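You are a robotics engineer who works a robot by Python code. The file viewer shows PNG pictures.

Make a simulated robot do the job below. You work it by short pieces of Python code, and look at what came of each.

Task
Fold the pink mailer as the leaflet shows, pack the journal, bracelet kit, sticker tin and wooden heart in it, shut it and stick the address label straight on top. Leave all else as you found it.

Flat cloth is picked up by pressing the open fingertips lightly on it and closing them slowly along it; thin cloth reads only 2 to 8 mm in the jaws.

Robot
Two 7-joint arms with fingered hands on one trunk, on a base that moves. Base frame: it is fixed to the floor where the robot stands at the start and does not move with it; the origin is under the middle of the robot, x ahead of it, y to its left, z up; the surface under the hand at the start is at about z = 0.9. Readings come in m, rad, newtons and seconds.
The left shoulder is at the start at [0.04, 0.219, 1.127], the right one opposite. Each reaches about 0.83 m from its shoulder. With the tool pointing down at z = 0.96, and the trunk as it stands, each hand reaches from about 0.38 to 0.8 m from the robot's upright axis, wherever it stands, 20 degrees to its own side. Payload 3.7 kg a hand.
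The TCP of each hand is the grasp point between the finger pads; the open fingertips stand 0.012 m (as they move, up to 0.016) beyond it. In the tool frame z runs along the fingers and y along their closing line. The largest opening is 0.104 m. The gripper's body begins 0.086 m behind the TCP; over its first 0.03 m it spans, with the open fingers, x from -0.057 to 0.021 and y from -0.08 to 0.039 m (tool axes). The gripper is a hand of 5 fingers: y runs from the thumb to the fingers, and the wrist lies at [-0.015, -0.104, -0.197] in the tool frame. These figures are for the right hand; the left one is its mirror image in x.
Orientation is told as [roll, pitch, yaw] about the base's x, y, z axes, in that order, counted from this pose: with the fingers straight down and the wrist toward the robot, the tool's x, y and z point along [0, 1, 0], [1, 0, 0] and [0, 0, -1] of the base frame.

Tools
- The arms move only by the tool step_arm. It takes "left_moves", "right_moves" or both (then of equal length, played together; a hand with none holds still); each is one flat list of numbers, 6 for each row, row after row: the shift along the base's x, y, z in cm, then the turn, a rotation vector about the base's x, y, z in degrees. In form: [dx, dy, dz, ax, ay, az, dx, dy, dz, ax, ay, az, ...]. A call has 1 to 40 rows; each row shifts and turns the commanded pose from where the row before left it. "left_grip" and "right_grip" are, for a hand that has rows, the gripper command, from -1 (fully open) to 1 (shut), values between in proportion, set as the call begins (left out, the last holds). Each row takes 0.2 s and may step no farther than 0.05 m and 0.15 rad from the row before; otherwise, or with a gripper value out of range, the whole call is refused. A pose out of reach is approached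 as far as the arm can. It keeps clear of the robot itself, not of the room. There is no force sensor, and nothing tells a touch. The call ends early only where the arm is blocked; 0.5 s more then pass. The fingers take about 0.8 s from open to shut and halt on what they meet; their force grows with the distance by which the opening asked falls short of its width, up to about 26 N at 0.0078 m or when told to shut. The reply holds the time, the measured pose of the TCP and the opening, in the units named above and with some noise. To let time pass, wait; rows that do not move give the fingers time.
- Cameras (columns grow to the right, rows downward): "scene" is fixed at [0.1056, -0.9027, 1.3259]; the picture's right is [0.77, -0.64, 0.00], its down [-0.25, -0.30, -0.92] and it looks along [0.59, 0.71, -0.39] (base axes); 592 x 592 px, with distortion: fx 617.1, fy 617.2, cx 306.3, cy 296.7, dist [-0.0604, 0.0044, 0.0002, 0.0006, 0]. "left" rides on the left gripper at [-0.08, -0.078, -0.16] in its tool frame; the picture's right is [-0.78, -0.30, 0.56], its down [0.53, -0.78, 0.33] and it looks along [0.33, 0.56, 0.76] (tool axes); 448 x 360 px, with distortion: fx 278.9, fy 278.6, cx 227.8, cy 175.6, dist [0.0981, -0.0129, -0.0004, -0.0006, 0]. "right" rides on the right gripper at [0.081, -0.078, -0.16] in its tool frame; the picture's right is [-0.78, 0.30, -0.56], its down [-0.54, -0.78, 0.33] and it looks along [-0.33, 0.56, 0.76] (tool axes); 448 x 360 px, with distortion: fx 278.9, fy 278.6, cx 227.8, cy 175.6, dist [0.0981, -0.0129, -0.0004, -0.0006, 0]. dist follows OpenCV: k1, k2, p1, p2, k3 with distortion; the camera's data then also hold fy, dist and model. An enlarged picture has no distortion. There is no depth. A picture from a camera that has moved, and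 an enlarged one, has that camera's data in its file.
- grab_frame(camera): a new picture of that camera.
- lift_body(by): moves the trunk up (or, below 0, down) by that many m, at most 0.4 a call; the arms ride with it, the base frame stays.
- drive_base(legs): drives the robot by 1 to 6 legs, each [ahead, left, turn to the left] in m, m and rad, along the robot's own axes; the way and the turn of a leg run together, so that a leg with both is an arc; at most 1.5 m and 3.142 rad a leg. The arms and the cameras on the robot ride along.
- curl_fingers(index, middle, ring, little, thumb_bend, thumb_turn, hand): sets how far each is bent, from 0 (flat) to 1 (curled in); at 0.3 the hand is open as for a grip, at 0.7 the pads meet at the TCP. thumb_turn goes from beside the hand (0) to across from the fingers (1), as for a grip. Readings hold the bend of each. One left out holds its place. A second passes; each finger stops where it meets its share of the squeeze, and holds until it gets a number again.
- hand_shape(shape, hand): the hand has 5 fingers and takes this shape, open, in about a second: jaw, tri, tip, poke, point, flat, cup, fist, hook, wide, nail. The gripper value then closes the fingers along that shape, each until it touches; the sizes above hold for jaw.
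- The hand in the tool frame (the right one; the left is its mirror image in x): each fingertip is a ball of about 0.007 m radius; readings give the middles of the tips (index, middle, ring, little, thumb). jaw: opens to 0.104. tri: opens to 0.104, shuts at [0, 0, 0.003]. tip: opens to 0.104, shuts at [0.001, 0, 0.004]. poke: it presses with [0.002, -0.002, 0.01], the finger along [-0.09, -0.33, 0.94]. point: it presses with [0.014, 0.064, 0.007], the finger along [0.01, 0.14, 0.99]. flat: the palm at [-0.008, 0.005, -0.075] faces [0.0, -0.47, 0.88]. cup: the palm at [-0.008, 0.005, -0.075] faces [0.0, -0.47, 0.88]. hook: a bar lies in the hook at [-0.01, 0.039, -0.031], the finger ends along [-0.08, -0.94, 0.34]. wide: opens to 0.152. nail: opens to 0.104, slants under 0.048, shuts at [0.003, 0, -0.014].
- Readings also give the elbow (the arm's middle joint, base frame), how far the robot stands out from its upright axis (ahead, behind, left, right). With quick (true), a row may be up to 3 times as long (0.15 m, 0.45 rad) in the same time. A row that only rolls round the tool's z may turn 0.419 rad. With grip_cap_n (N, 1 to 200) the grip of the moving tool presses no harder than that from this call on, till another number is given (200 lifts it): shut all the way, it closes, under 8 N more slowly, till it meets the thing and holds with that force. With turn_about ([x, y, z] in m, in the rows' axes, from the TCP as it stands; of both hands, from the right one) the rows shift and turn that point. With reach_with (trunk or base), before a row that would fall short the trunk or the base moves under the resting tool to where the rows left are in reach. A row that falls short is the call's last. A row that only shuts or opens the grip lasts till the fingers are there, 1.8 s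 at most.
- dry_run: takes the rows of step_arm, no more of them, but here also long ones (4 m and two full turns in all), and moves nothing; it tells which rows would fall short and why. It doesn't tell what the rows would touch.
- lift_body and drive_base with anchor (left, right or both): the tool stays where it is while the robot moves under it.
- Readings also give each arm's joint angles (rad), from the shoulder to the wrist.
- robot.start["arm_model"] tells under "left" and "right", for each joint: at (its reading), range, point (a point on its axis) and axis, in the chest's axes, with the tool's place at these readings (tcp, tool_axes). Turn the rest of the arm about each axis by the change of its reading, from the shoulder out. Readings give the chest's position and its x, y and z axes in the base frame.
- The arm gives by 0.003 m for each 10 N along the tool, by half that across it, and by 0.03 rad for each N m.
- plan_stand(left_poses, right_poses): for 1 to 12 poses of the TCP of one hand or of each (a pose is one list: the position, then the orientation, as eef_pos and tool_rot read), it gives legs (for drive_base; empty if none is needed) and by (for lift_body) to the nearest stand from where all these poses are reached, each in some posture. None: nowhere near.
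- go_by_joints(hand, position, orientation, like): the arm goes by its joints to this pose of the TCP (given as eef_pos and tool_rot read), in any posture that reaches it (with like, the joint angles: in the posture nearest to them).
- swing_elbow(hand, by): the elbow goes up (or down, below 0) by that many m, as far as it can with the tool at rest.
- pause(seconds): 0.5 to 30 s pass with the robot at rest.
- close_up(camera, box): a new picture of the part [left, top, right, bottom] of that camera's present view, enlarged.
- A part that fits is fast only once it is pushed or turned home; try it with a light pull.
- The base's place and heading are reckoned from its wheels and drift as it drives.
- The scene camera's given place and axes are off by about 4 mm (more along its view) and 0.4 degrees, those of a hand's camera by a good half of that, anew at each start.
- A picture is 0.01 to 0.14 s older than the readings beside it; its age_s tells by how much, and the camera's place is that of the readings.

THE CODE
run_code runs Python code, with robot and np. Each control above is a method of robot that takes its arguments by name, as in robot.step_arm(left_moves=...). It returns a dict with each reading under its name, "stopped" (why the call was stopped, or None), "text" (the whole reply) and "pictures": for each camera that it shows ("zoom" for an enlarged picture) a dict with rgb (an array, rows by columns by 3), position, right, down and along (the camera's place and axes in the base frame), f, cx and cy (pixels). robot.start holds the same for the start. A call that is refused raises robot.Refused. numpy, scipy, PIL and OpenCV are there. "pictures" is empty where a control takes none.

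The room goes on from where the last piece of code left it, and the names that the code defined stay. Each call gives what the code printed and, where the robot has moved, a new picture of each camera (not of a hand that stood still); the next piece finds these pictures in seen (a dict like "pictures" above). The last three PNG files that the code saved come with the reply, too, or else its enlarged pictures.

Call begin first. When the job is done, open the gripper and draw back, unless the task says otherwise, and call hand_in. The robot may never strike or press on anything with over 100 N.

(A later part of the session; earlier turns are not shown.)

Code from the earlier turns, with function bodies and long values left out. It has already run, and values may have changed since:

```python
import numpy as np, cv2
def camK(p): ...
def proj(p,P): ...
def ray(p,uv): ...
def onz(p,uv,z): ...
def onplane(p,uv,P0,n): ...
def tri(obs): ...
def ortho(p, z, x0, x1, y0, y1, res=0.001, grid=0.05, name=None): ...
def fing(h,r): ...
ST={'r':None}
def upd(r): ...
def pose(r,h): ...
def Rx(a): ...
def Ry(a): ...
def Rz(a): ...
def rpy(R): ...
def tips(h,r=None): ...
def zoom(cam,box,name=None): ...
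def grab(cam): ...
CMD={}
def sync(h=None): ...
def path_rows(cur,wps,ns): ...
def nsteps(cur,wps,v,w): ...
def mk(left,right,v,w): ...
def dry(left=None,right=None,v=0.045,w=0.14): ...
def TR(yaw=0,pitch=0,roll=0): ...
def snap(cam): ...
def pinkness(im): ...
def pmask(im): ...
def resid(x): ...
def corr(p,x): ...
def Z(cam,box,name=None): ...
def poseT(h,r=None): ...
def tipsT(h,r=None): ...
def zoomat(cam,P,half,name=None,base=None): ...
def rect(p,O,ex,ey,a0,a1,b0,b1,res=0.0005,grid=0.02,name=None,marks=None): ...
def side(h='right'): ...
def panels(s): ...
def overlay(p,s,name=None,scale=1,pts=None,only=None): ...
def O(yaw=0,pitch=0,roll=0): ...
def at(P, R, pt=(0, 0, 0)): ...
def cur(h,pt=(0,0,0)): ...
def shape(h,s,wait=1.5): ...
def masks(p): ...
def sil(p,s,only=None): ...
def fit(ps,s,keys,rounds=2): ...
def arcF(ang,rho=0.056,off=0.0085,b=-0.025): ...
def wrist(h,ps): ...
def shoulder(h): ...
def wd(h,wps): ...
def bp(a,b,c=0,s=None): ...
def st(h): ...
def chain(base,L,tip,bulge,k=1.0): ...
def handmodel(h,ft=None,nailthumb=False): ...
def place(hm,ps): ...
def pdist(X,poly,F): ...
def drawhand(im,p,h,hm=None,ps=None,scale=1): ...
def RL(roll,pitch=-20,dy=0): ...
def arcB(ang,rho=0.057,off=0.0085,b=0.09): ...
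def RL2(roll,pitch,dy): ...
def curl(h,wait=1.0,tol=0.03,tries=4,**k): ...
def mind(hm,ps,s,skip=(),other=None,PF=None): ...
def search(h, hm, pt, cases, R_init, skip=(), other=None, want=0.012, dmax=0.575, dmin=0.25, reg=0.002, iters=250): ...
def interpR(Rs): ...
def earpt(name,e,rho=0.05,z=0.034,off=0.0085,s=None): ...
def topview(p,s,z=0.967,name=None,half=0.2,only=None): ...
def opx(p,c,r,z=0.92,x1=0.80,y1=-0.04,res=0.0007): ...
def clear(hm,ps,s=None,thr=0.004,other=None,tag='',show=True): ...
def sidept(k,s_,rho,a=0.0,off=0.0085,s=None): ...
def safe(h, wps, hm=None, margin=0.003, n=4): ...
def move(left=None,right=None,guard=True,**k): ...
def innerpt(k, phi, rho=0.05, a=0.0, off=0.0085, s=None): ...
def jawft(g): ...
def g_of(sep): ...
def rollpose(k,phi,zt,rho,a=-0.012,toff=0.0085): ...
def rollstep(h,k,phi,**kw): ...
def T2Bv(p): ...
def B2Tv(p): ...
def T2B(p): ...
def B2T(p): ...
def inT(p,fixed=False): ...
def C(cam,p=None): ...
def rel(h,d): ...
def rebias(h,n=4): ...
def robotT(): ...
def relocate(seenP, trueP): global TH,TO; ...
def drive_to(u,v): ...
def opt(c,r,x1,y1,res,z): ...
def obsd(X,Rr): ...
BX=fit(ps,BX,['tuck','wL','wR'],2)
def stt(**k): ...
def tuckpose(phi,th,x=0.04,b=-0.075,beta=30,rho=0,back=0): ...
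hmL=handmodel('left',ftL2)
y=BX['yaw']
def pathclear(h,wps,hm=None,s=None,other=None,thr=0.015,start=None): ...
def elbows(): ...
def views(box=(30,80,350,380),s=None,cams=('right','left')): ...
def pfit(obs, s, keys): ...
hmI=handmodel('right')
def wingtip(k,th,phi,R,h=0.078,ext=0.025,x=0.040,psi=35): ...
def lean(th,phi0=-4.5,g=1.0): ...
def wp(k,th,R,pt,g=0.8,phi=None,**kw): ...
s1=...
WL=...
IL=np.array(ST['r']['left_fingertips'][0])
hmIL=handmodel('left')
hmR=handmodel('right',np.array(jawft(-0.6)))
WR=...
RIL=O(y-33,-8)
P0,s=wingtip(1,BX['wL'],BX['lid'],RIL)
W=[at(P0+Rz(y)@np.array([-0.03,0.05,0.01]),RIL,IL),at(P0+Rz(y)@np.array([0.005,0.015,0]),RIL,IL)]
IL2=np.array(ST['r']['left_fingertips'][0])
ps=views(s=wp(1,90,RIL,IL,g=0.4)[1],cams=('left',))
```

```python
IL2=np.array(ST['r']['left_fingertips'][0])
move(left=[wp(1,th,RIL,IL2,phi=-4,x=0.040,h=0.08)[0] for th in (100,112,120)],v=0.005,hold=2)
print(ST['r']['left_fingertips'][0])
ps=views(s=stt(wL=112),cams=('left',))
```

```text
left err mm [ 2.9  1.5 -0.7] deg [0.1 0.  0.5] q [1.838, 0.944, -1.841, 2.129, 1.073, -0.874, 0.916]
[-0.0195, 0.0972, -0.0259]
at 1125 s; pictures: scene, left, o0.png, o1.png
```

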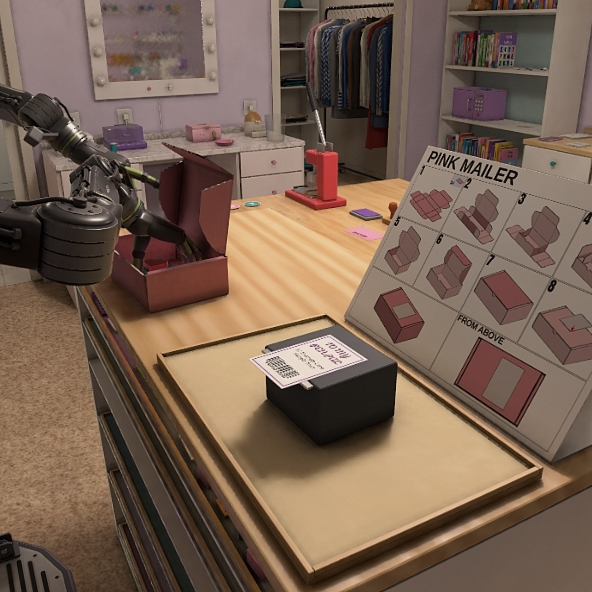

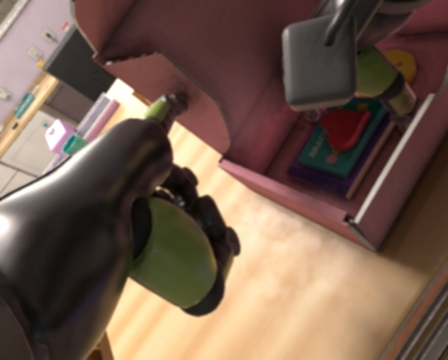

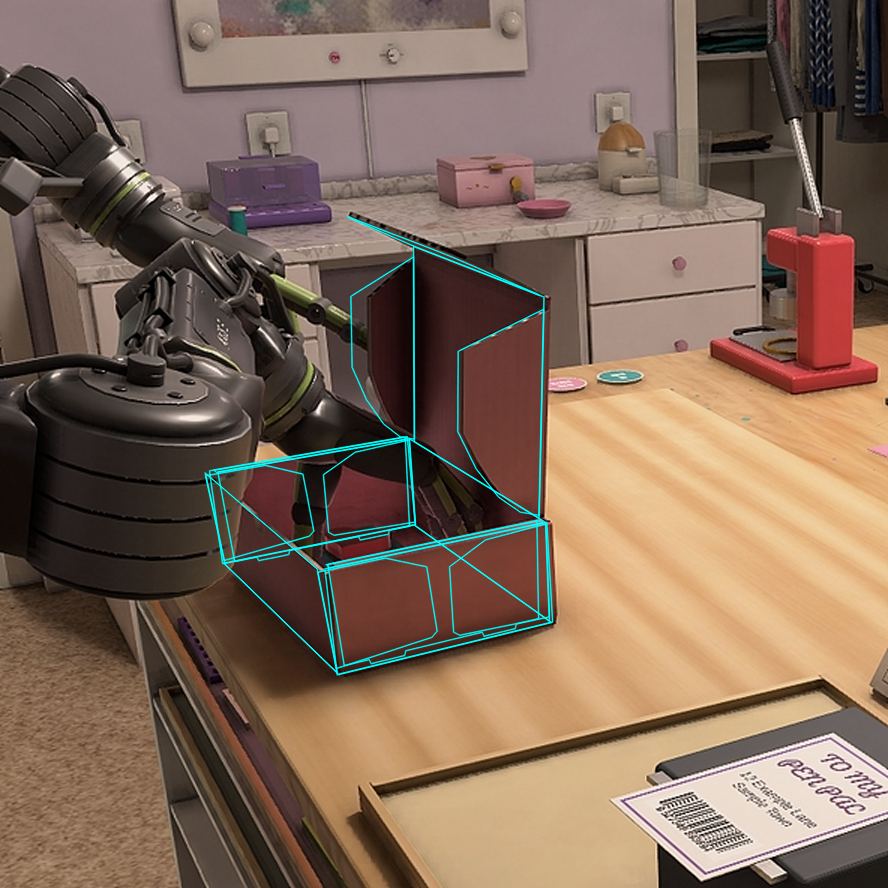

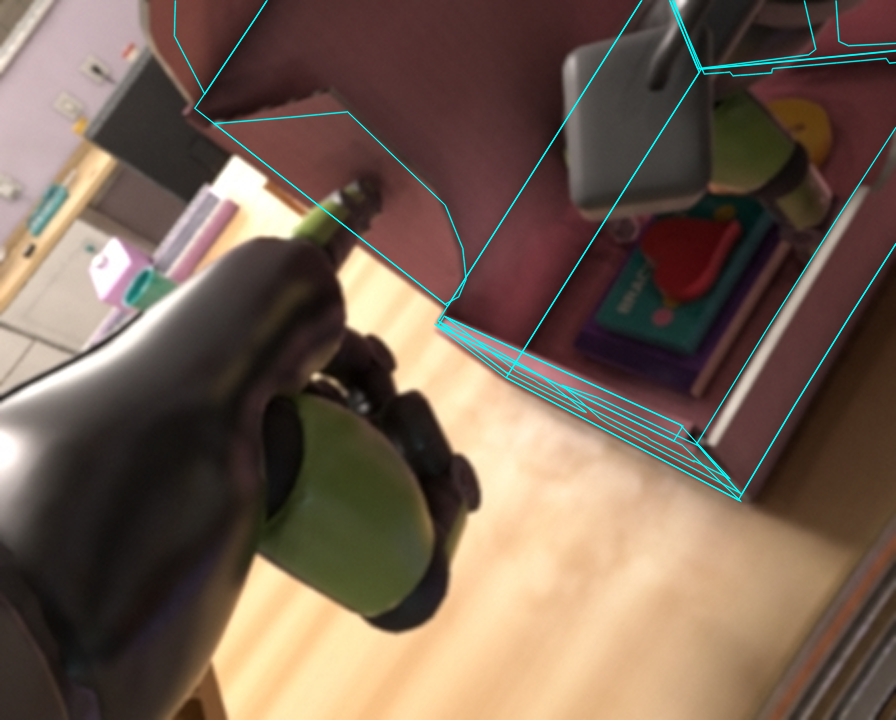

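```python
move(left=[wp(1,th,RIL,IL,phi=-4.5,x=0.042,h=0.08)[0] for th in (100,78)]+[rel('left',(-0.035,0.06,0.0))],v=0.008,hold=3)
ps=views(s=stt(wL=92),cams=('left','right'))
```

```text
left err mm [2.5 2.  1.8] deg [ 0.1 -0.1  0.1] q [1.895, 1.194, -1.876, 2.248, 1.161, -0.85, 0.737]
at 1129 s; pictures: scene, left, o0.png, o1.png, o2.png
```

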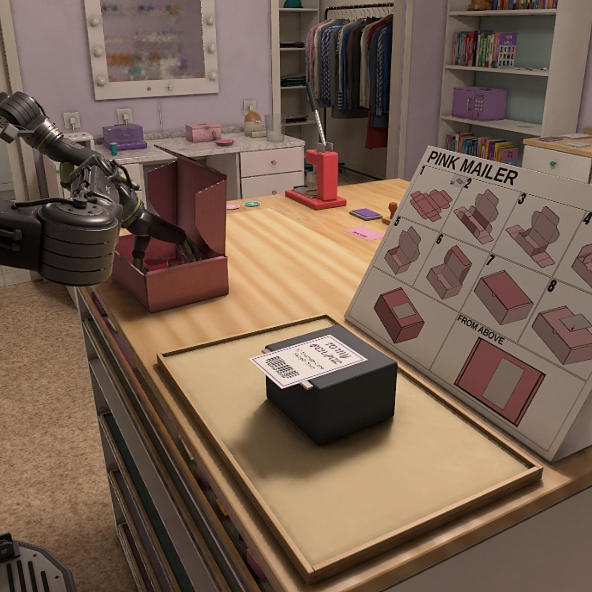

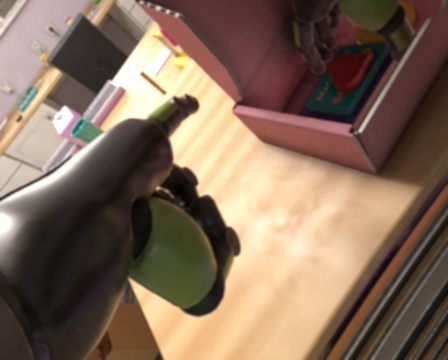

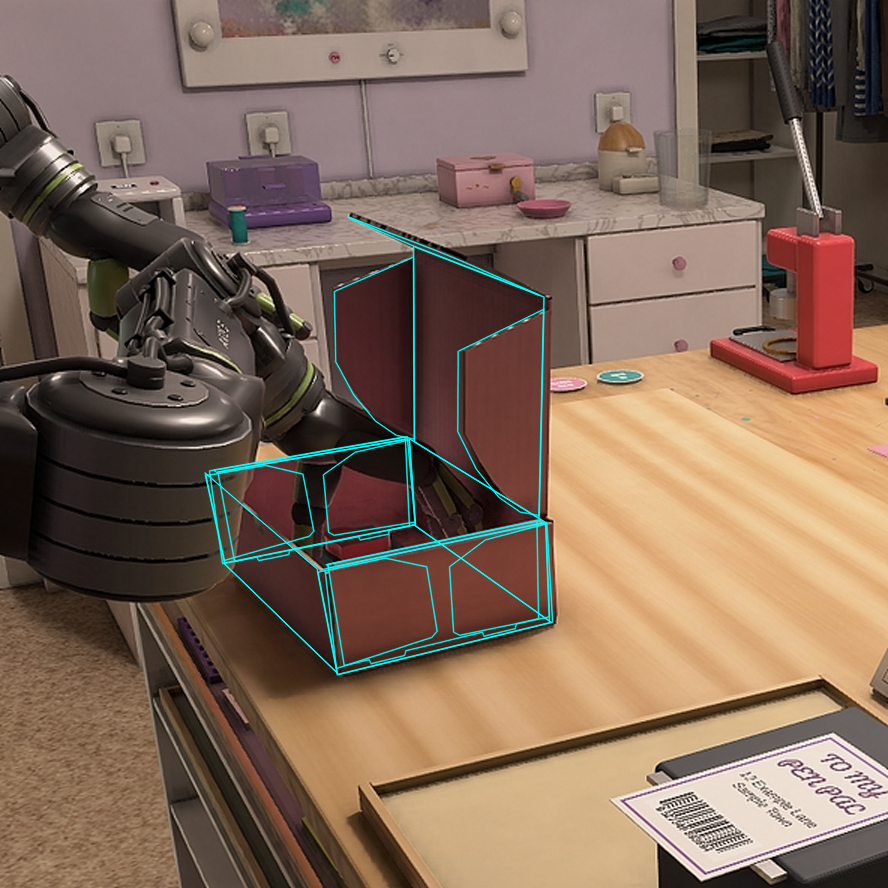

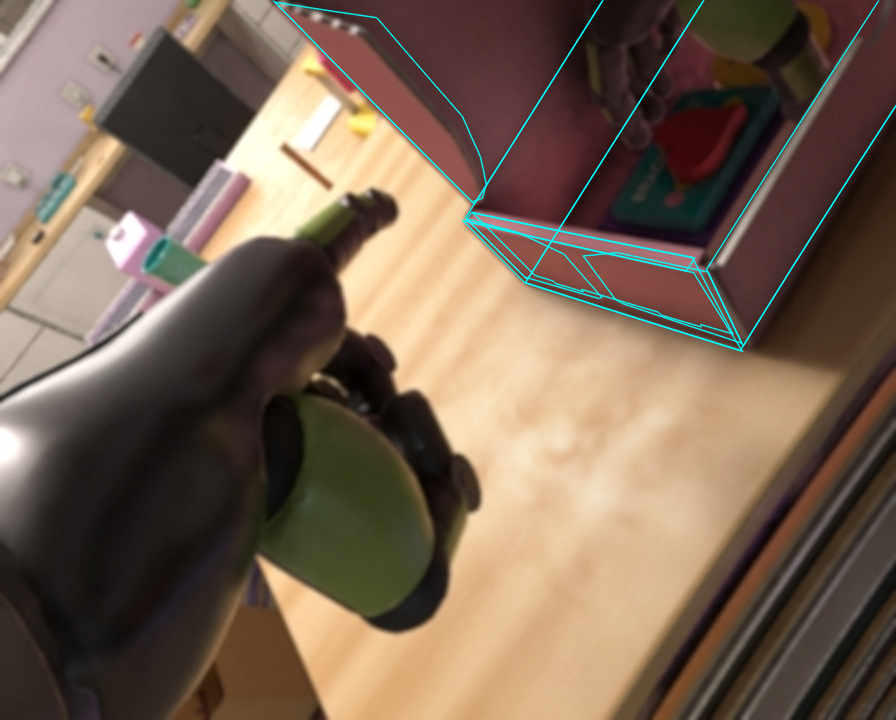

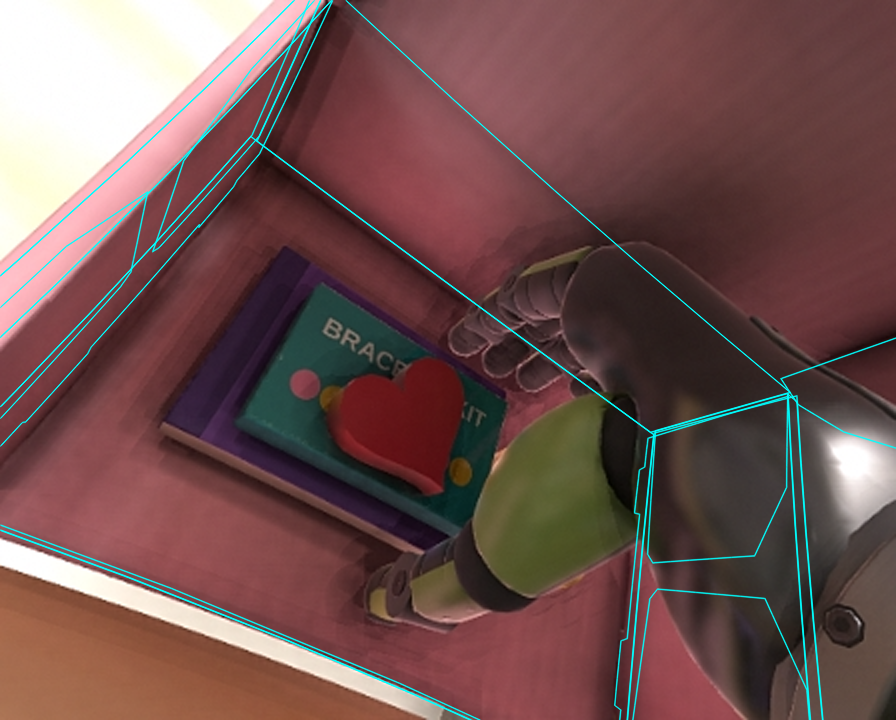

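```python
BX.update(wL=85,wR=85,lid=-5.5)
WR=[at(bp(-0.002,0.0,0.03),O(y,0)),at(bp(-0.004,0.0,0.095),O(y,0)),at(bp(-0.07,0.0,0.125),O(y,-8)),at(bp(-0.10,0.0,0.20),O(y,-15))]
pathclear('right',WR,hm=hmR,other=(hmIL,CMD['left']),thr=0.015)
move(right=WR[:2],v=0.012); move(right=WR[2:],v=0.02)
rebias('right',3)
ps=[Z('scene',[30,80,350,380]),C('right'),C('left')]
BX=fit(ps,BX,['u','v','yaw','lid'],2)
for i,p in enumerate(ps): overlay(p,BX,'o%d.png'%i,1.5 if i==0 else 2)
```

```text
right 0 thumbT/base:3 indexT/base:3 middleT/base:3 middle1/B:6 middle2/B:6 middleT/B:6 middle1/lid:6
right 1 middle2/B:7 middle2/lid:7 middleT/B:7 middleT/lid:8 middle1/lid:8 ring2/B:9 ringT/B:9
right 2 
right 3 
right err mm [-1.4 -0.1  1.1] deg [0.1 0.1 0. ] q [1.438, 0.403, -1.365, 1.819, 0.866, -1.567, 1.269]
right err mm [-0.   0.2  0.1] deg [ 0.1  0.4 -0.1] q [1.77, 0.452, -1.408, 2.281, 0.965, -1.78, 1.653]
{'u': 0.5478, 'v': 0.1913, 'yaw': 5.6, 'lid': -4.1}
at 1135 s; pictures: scene, right, o0.png, o1.png, o2.png
```

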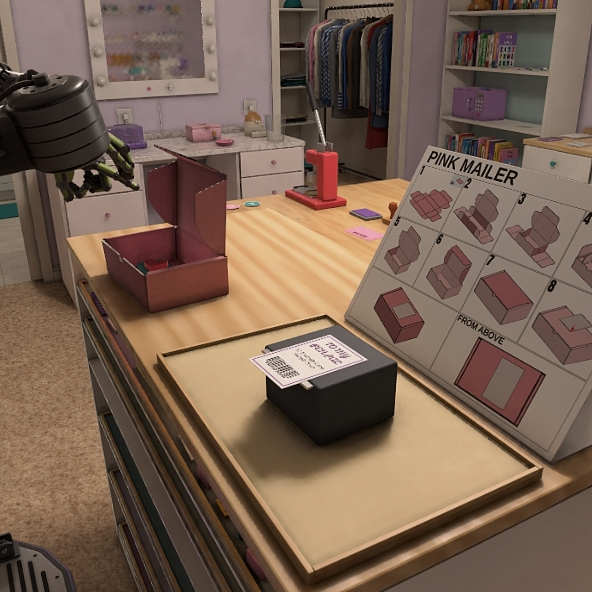

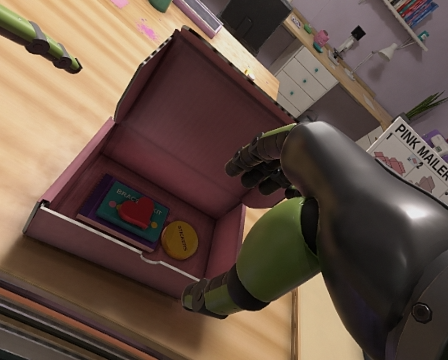

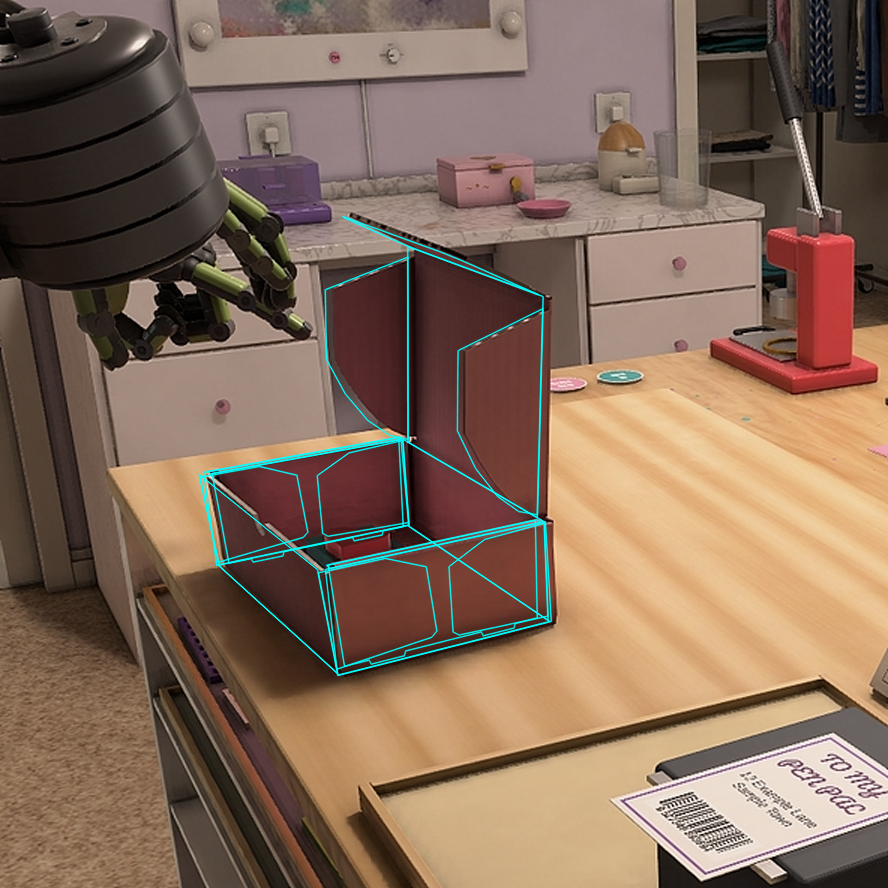

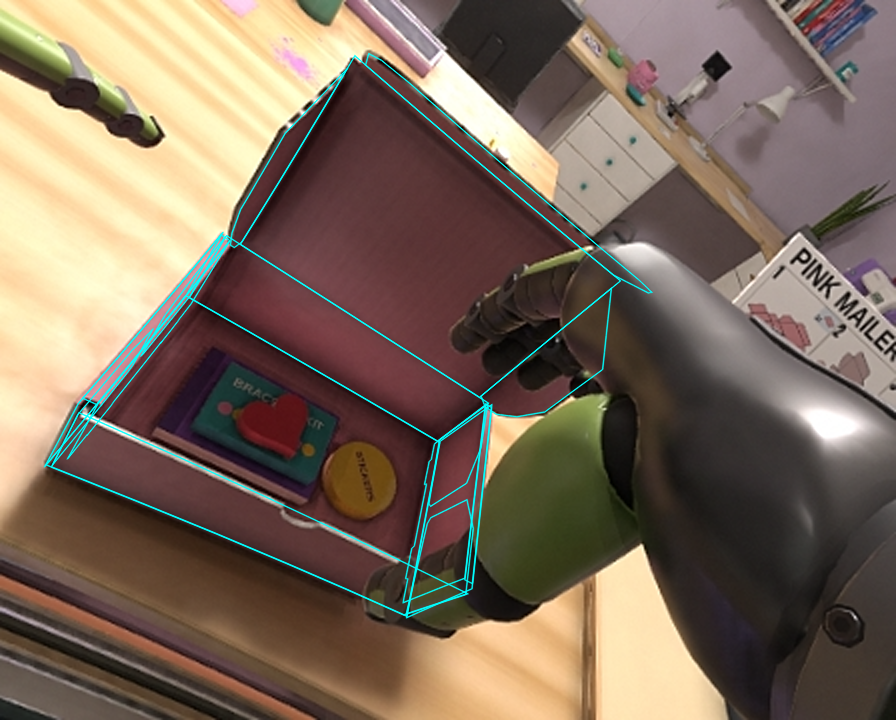

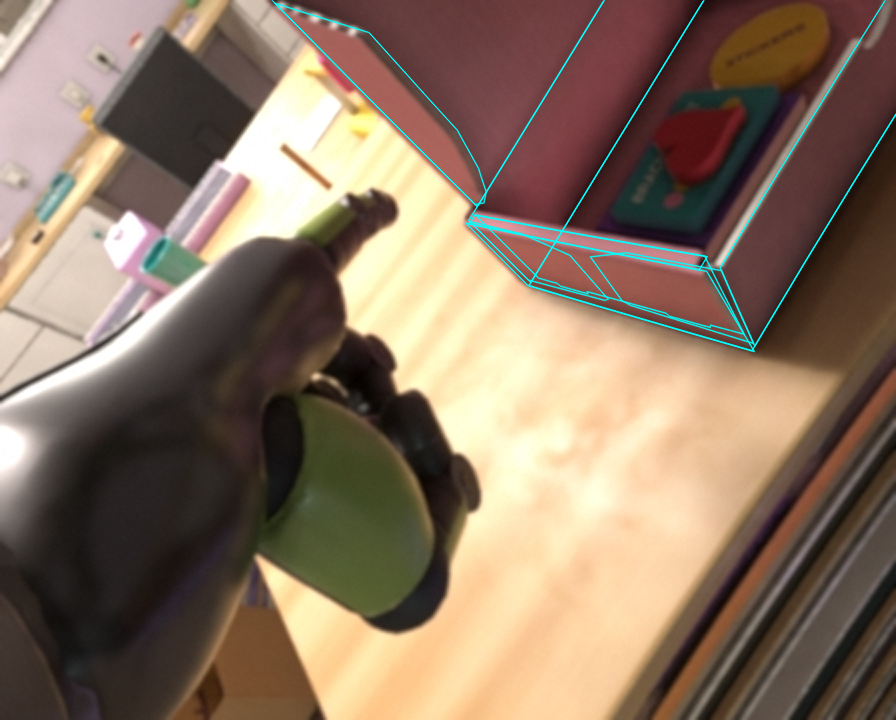

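```python
y=BX['yaw']; BX.update(lid=-5,F=86)
for yy,pp in ((-90,10),(-80,10),(-100,10),(-90,25),(-75,25)):
    Rs=O(y+yy,0)@np.eye(3); Rs=Rz(y+yy)@O(0,pp)
    w=at(bp(0.084,0.05,0.03),Rs,IL)
    clear(hmIL,w,BX,0.02,tag='%d %d d=%.3f'%(yy,pp,np.linalg.norm(wrist('left',w)-shoulder('left'))))
MRo=np.array([-0.0023,0.0582,0.0036])   # between index and middle of the open jaw
hmRo=handmodel('right',np.array(jawft(-1)))
def lidpush(phi,x=0.014,pitch=-10,b=0.005,th=68):
    s=stt(lid=phi,tuck=th); o,e,t,n=panels(s)[1]['tuck']
    return at(o+e*x+t*b-n*0.0085,O(y,pitch),MRo),s
for phi,pp in ((-5,-10),(10,-10),(25,-10),(40,-10),(55,-10),(65,-10)):
    w,s=lidpush(phi,pitch=pp); clear(hmRo,w,s,0.012,tag='%d d=%.3f'%(phi,np.linalg.norm(wrist('right',w)-shoulder('right'))))
```

```text
-90 10 d=0.567 index1/lid:1 index1/wL:1 index2/B:3 indexT/B:3 index1/B:3 index2/lid:4 palm/lid:5 palm/wL:5 index1/mL:14
-80 10 d=0.538 index1/lid:-7 index1/wL:-7 index1/B:-3 index2/B:-2 index2/lid:1 palm/wL:1 palm/lid:1 indexT/B:1 middle1/wL:10
-100 10 d=0.596 indexT/B:3 index2/B:4 index1/B:7 index1/lid:8 index2/lid:8 index1/wL:10 palm/lid:12 palm/wL:12
-90 25 d=0.575 palm/lid:-5 palm/wL:-5 index1/lid:-1 index2/B:3 indexT/B:3 index2/lid:3 index1/B:3 index1/wL:5 flange/lid:11
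-75 25 d=0.546 palm/wL:-12 palm/lid:-11 index1/lid:-10 index1/B:-1 index2/B:-1 index2/lid:-1 indexT/B:1 index1/wL:2 middle2/sL:6
-5 d=0.418 middleT/tuck:0 indexT/tuck:1 ringT/tuck:4 middleT/lid:7 indexT/lid:8 index2/tuck:9 ringT/lid:11
10 d=0.382 middleT/tuck:0 indexT/tuck:1 ringT/tuck:4 middleT/lid:7 indexT/lid:8 ringT/lid:10 index2/tuck:12
25 d=0.345 middleT/tuck:-1 indexT/tuck:0 ringT/tuck:4 middleT/lid:7 indexT/lid:8 ringT/lid:9
40 d=0.310 middleT/tuck:-1 indexT/tuck:0 ringT/tuck:4 middleT/lid:7 indexT/lid:7 ringT/lid:8
55 d=0.282 middleT/tuck:-1 indexT/tuck:0 ringT/tuck:3 middleT/lid:6 indexT/lid:7 ringT/lid:7 middle2/tuck:10 middle2/lid:11
65 d=0.269 middleT/tuck:-1 indexT/tuck:0 ringT/tuck:2 middleT/lid:5 ringT/lid:7 indexT/lid:7 middle2/lid:8 middle2/tuck:8
at 1135 s; pictures: none, as the robot has not moved
```

```python
w0,s=lidpush(-5,pitch=-8)
W=[at(bp(-0.09,0.0,0.27),O(y,-12)),(w0[0]+np.array([0,0,0.03]),w0[1]),(w0[0]+np.array([0,0,0.003]),w0[1])]
pathclear('right',W,hm=hmRo,other=(hmIL,CMD['left']),thr=0.02)
seq=[lidpush(phi,pitch=pp)[0] for phi,pp in ((0,-8),(8,-7),(16,-6),(25,-5))]
print(dry(right=W+seq+[lidpush(45,pitch=0)[0],lidpush(65,pitch=0)[0]])['text'][:200])
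move(right=W[:2],v=0.02,rg=-1); rebias('right',2)
move(right=W[2],v=0.008)
move(right=seq,v=0.006,hold=1)
ps=views(s=stt(lid=25,tuck=68))
```

```text
right 0 
right 1 middleT/tuck:14 indexT/tuck:16 ringT/tuck:19
right 2 middleT/tuck:2 indexT/tuck:3 ringT/tuck:7 middleT/lid:9 indexT/lid:11 index2/tuck:11 ringT/lid:14
every row is in reach
right fingertips at the last pose, as now bent (base frame): [[0.495, 0.111, 1.029], [0.492, 0.095, 1.029], [0.493, 0.079, 1.032], [0.49, 0.063, 1.048], [0.397, 0.114, 1.029]]
every row is in reach
right fingertips at the last pose, as now bent (base frame): [[0.495, 0.111, 1.029], [0.492, 0.095, 1.029], [0.493, 0.079, 1.032], [0.49, 0.063, 1.048], [0.397, 0.114, 1.029]]
right err mm [ 0.2 -1.  -0.1] deg [-0.1 -0.4  0.3] q [1.796, 0.365, -1.356, 1.703, 1.068, -1.566, 1.199]
right err mm [-2.   0.3 -0. ] deg [ 0.1  0.3 -0.1] q [1.747, 0.372, -1.381, 1.74, 1.026, -1.553, 1.243]
right err mm [-0.3  1.9  1.2] deg [-0.1 -0.4 -0.3] q [1.759, 0.421, -1.368, 2.005, 1.103, -1.681, 1.431]
at 1143 s; pictures: scene, right, o0.png, o1.png, o2.png
```

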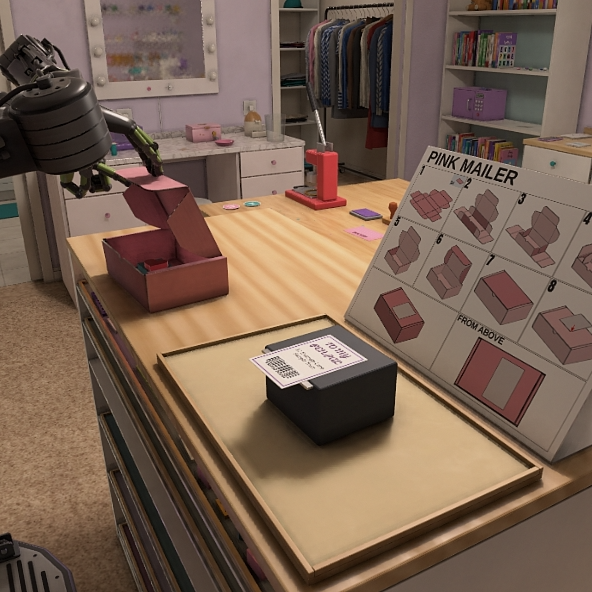

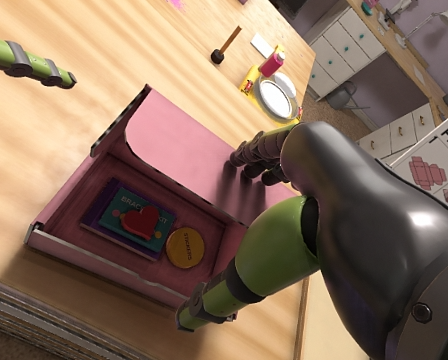

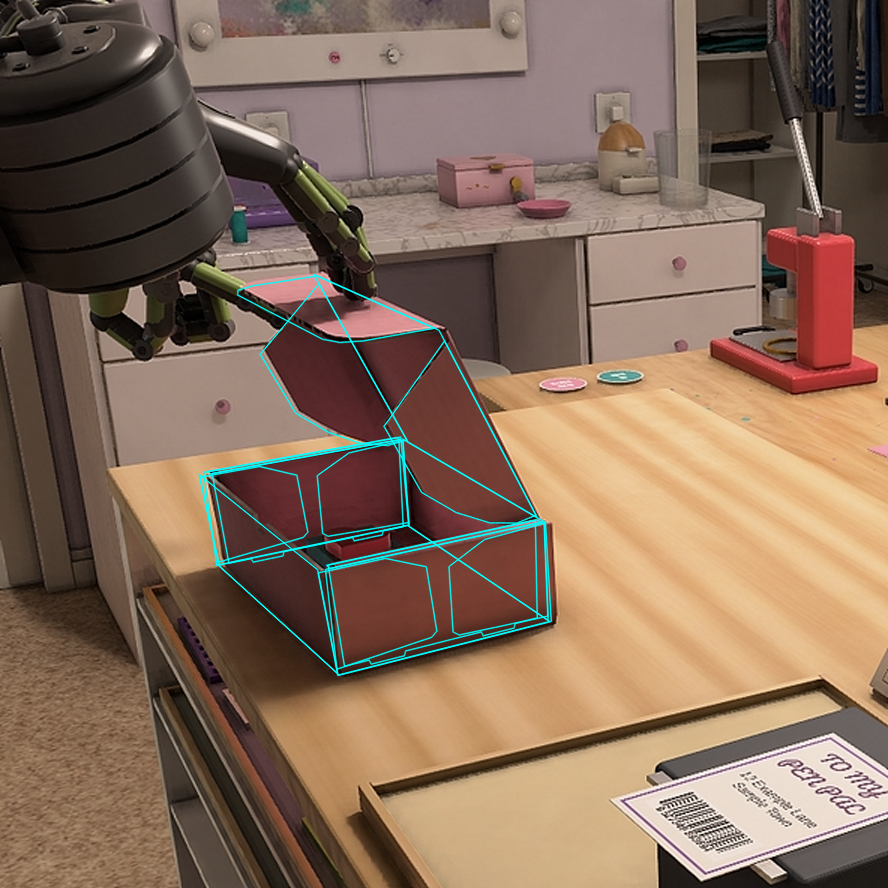

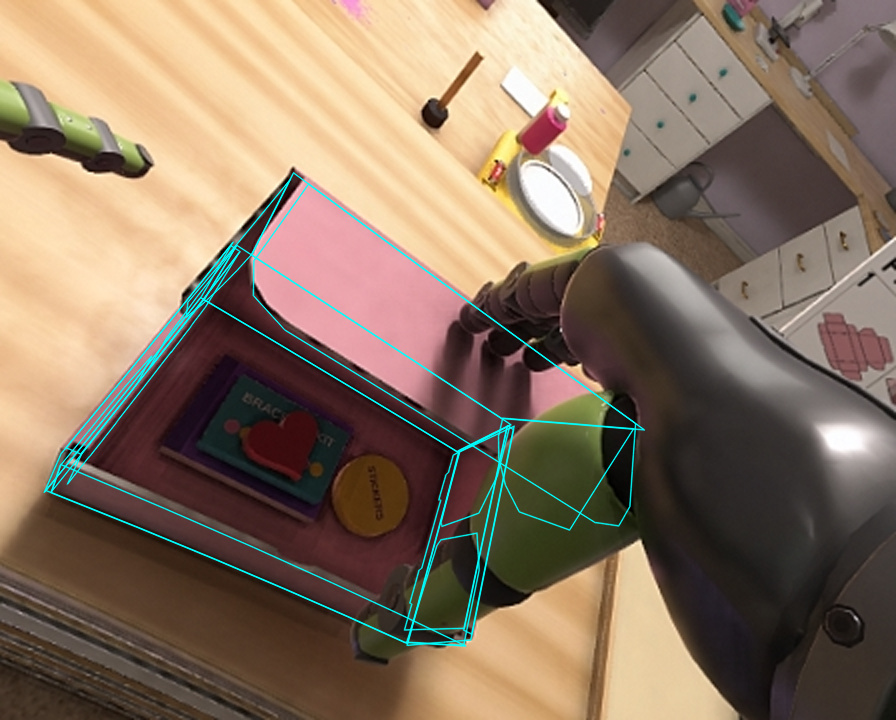

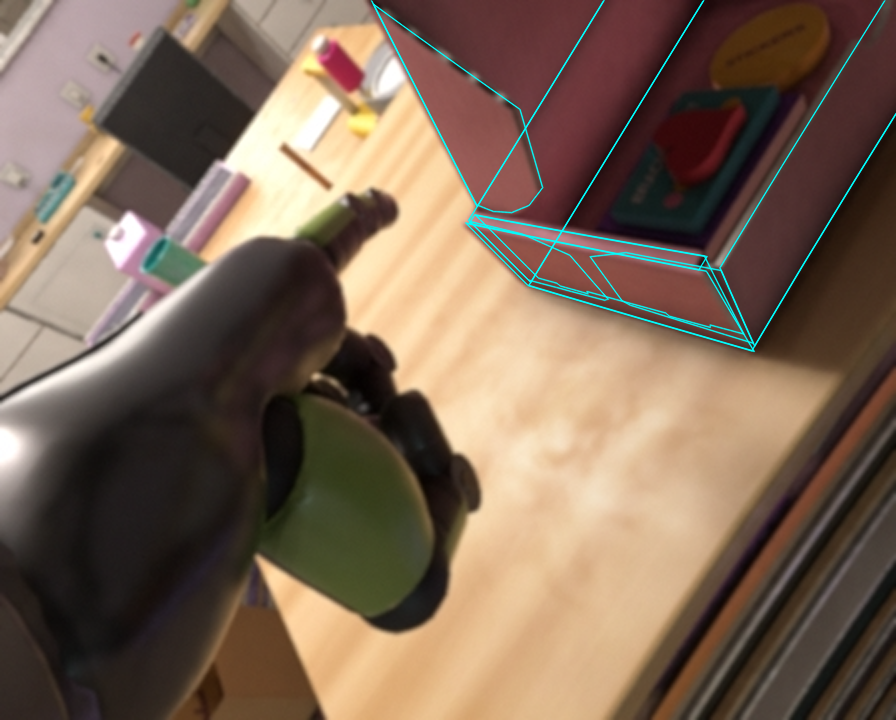

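```python
seq=[lidpush(phi,pitch=pp,x=xx)[0] for phi,pp,xx in ((33,-4,0.012),(42,-3,0.009))]
move(right=seq,v=0.004,hold=1)
ps=views(s=stt(lid=42,tuck=69),box=(80,160,260,340))
```

```text
right err mm [-2.5  0.8  0.4] deg [-0.   0.   0.2] q [1.724, 0.436, -1.372, 2.119, 1.121, -1.717, 1.513]
at 1147 s; pictures: scene, right, o0.png, o1.png, o2.png
```

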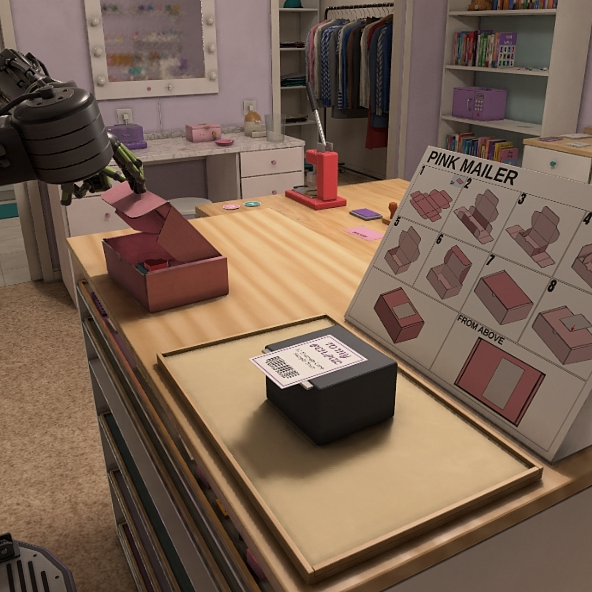

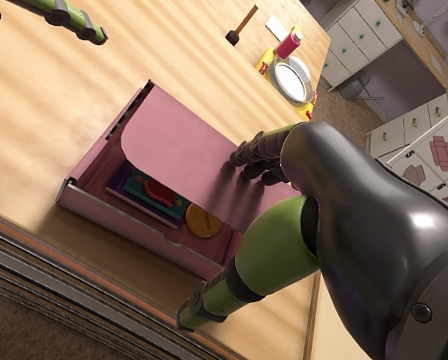

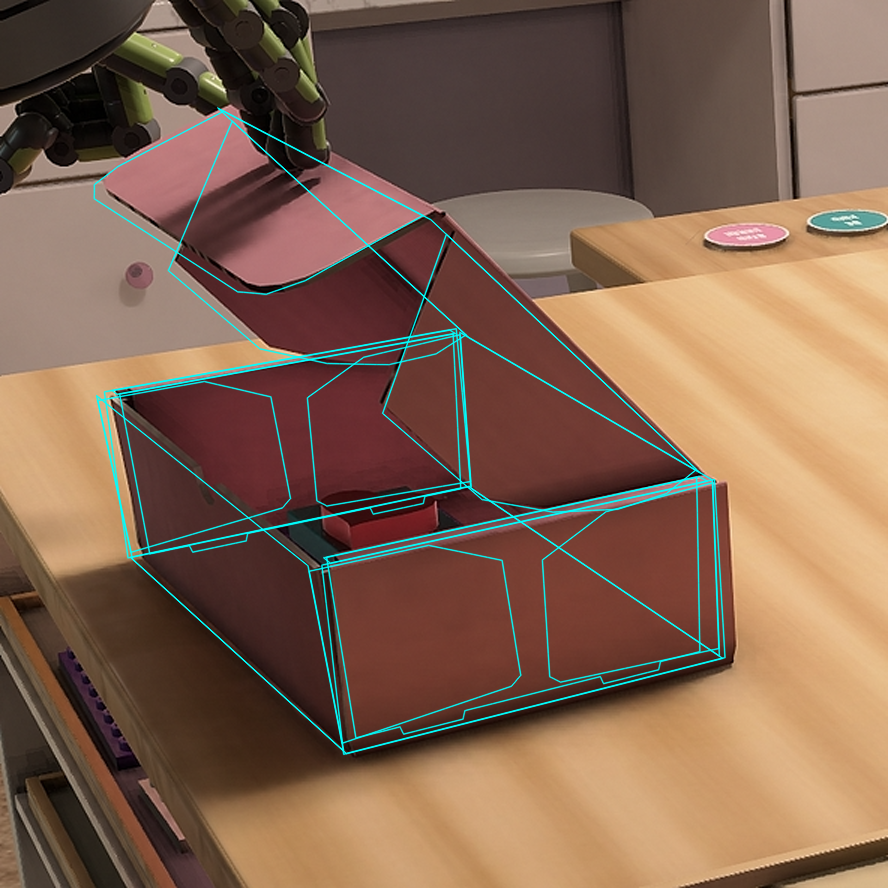

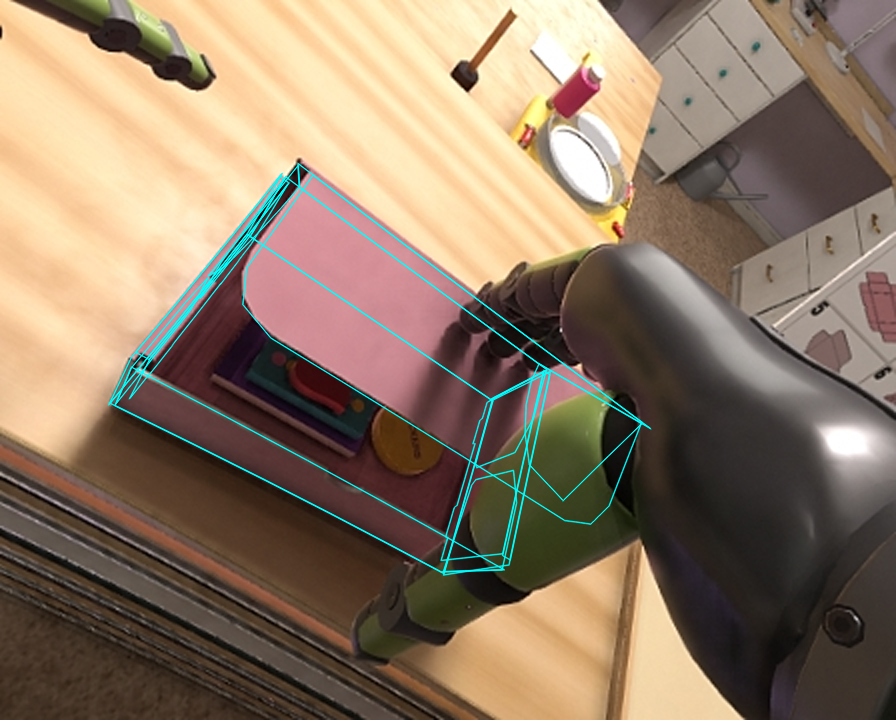

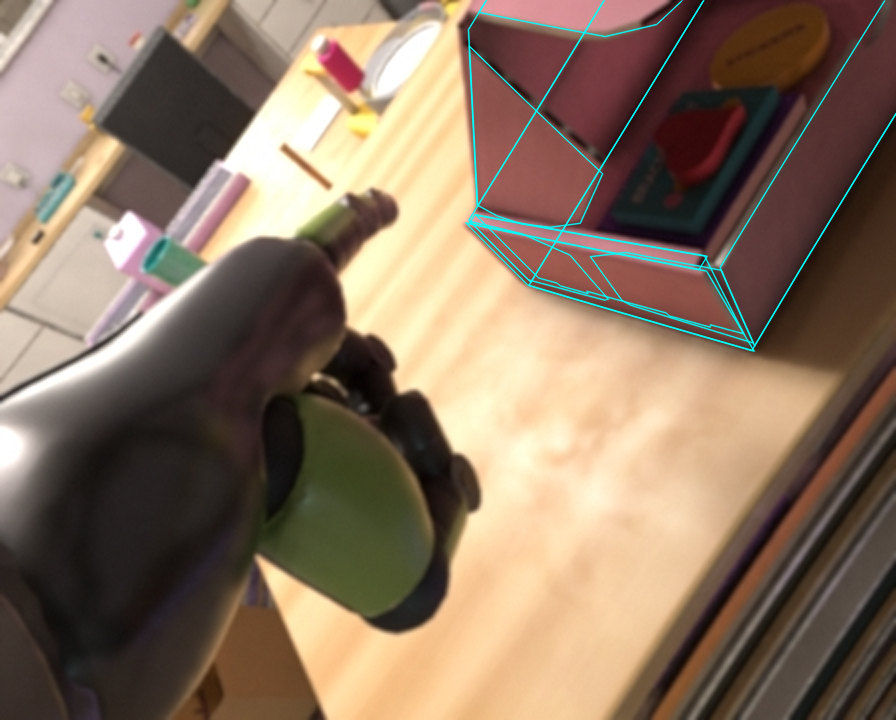

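```python
s42=stt(lid=42,tuck=69)
Rs=Rz(y-88)@O(0,8)
W=[at(bp(0.06,0.17,0.15),Rz(y-60)@O(0,0),IL),at(bp(0.095,0.10,0.10),Rs,IL),at(bp(0.090,0.05,0.034),Rs,IL)]
pathclear('left',W,hm=hmIL,s=s42,other=(hmRo,CMD['right']),thr=0.02); wd('left',W)
move(left=W[:2],v=0.02,w=0.08); rebias('left',2)
move(left=W[2],v=0.01,hold=1)
print(np.round((tipsT('left')-bp(0,0,0))@Rz(y),4),elbows())
ps=views(s=s42,box=(80,160,260,340),cams=('left',))
```

```text
left 0 
left 1 
left 2 index1/B:8 index1/lid:8 index2/B:8 index2/lid:8 indexT/B:8 indexT/lid:10 index1/wL:14
  wrist [0.496 0.545 1.222] d 0.443
  wrist [0.636 0.476 1.198] d 0.567
  wrist [0.636 0.426 1.132] d 0.567
left err mm [5.  0.1 0.8] deg [-0.2 -0.4 -0.1] q [1.669, 0.501, -1.714, 0.89, 2.152, -1.307, -1.133]
left err mm [-1.1 -0.5  0.9] deg [0.  0.1 0. ] q [1.538, 0.433, -1.709, 0.935, 2.079, -1.155, -1.07]
[[0.0893 0.0491 0.0353]
 [0.1068 0.1463 0.071 ]
 [0.1222 0.1482 0.0784]
 [0.1345 0.1492 0.0865]
 [0.0911 0.1464 0.0653]] {'left': [0.367, 0.548, 1.174], 'right': [0.369, -0.128, 1.23]}
at 1155 s; pictures: scene, left, o0.png, o1.png
```

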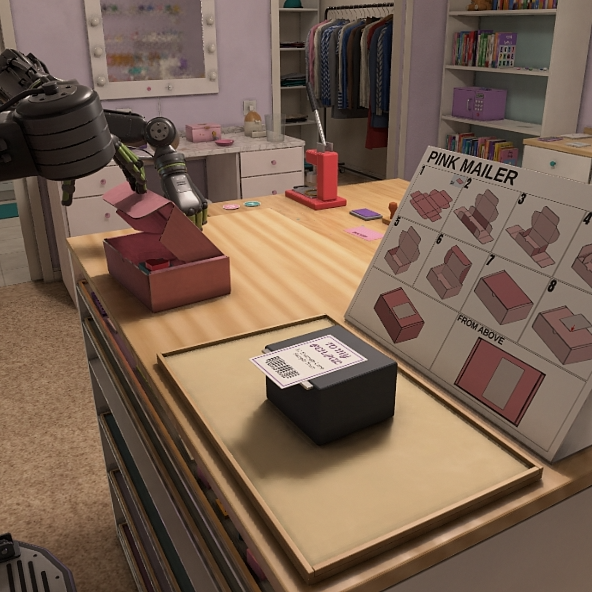

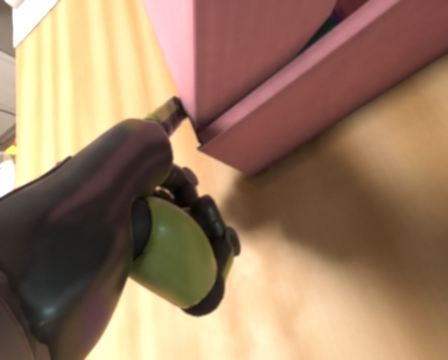

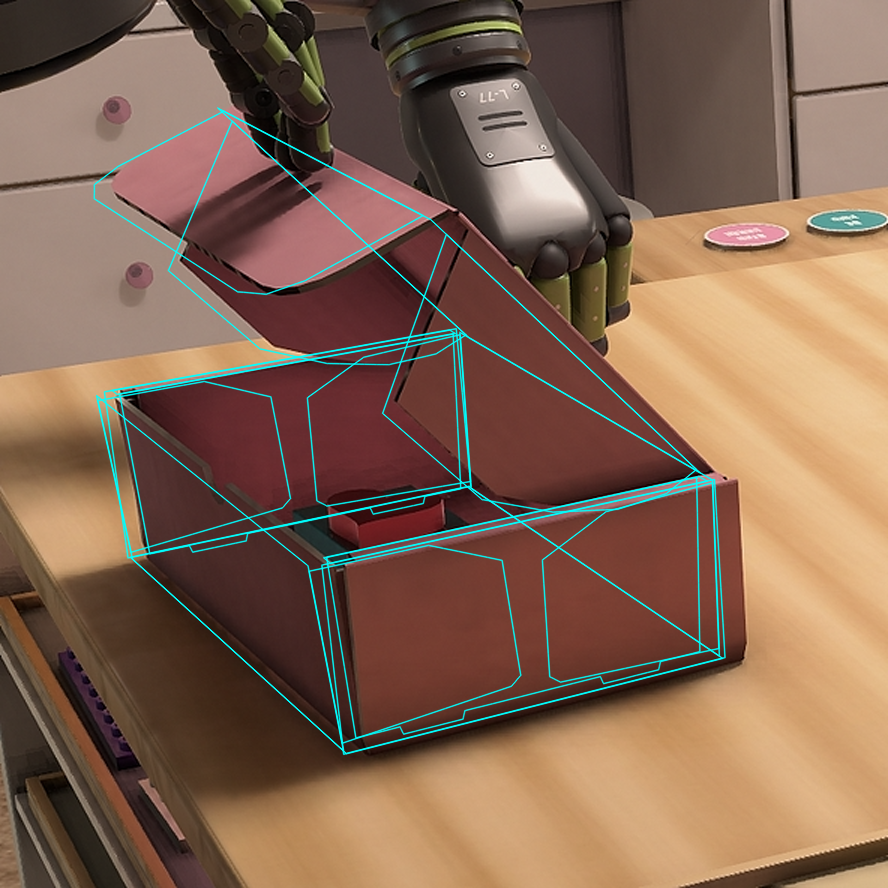

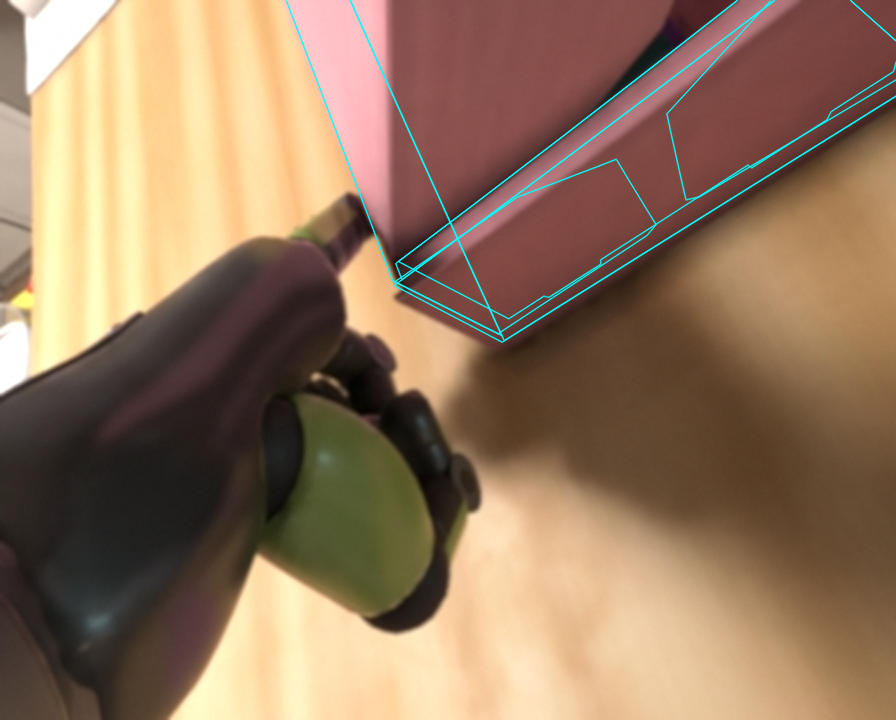

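```python
pr=C('right'); pl=C('left')
s2=fit([pr,pl],s42,['u','v','yaw','lid','tuck'],2)
overlay(pr,s2,'o1.png',2); overlay(pl,s2,'o2.png',2)
print(poseT('right')[0],cur('right')[0])
o,e,t,n=panels(s2)[1]['tuck']; print(np.round((tipsT('right')-o)@np.array([e,t,n]).T,4))
```

```text
{'u': 0.5484, 'v': 0.1914, 'yaw': 6.7, 'lid': 40.3, 'tuck': 73.9}
[0.45867724 0.19023785 1.0817    ] [0.45890783 0.18991905 1.08229513]
[[ 0.0123  0.014  -0.0086]
 [ 0.0114 -0.004  -0.0071]
 [ 0.011  -0.019  -0.0094]
 [ 0.0066 -0.034  -0.0297]
 [ 0.123   0.0097 -0.049 ]]
at 1155 s; pictures: o1.png, o2.png
```

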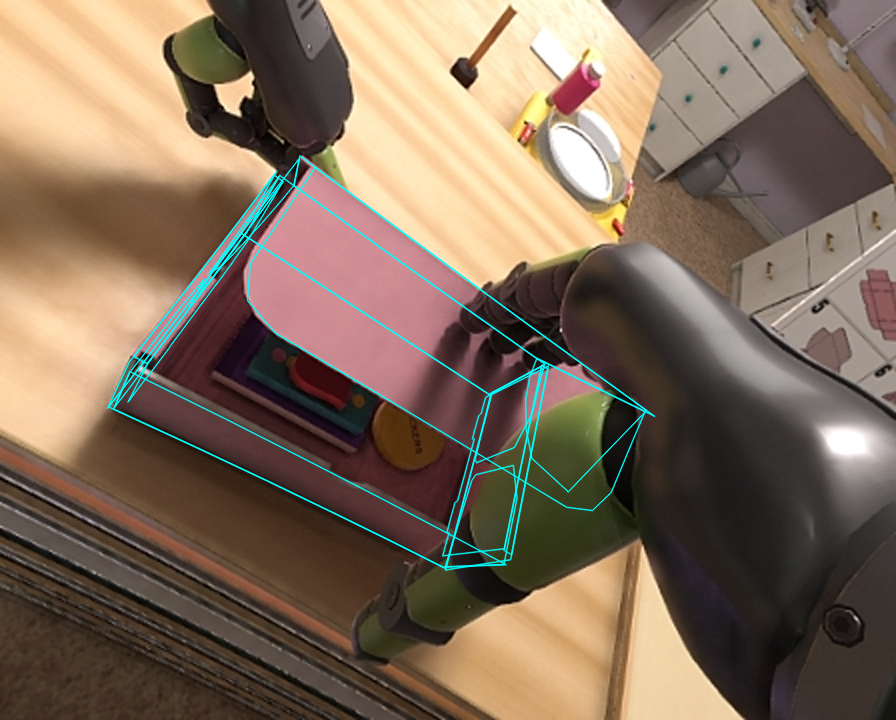

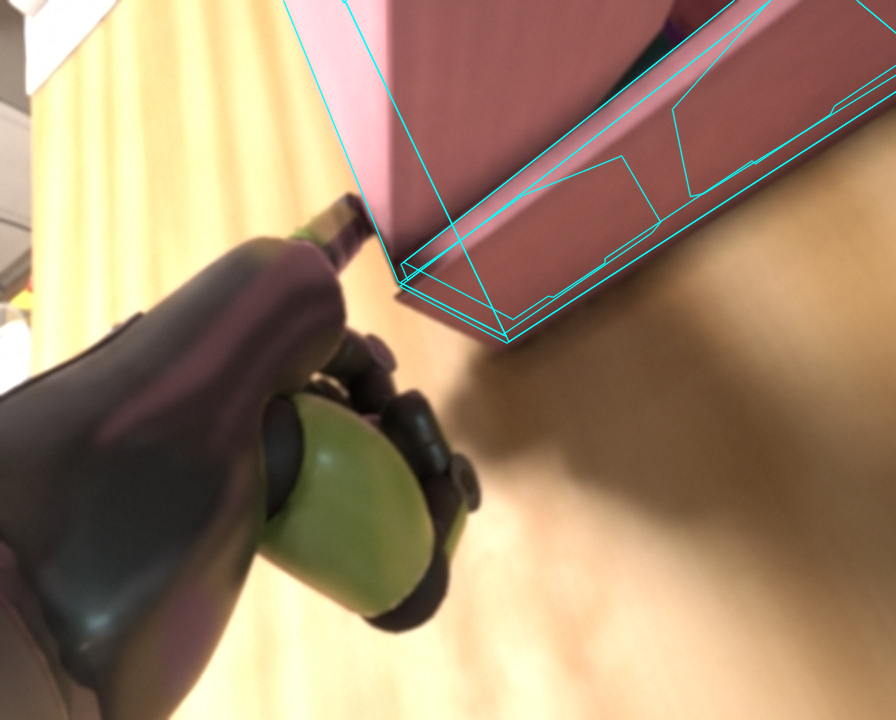

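```python
BX.update(u=0.549,v=0.1915,yaw=6.3); y=BX['yaw']
Rs=Rz(y-90)@O(0,8)
move(left=at(bp(0.083,0.048,0.034),Rs,IL),v=0.003,hold=1)
print(np.round((tipsT('left')[0]-bp(0,0,0))@Rz(y),4))
seq=[lidpush(phi,pitch=pp,x=xx,th=72)[0] for phi,pp,xx in ((50,-2,0.008),(58,0,0.005),(66,0,0.003))]
move(right=seq,v=0.004,hold=1)
ps=views(s=stt(lid=66,tuck=70),box=(80,160,260,340))
```

```text
left err mm [-1.   0.5 -0.8] deg [-0.   0.4  0.1] q [1.536, 0.438, -1.703, 0.949, 2.079, -1.166, -1.08]
[0.081  0.0476 0.0336]
right err mm [-2.6 -0.1 -0.5] deg [-0.1 -0.  -0. ] q [1.625, 0.449, -1.436, 2.238, 1.056, -1.724, 1.614]
at 1159 s; pictures: scene, right, left, o0.png, o1.png, o2.png
```

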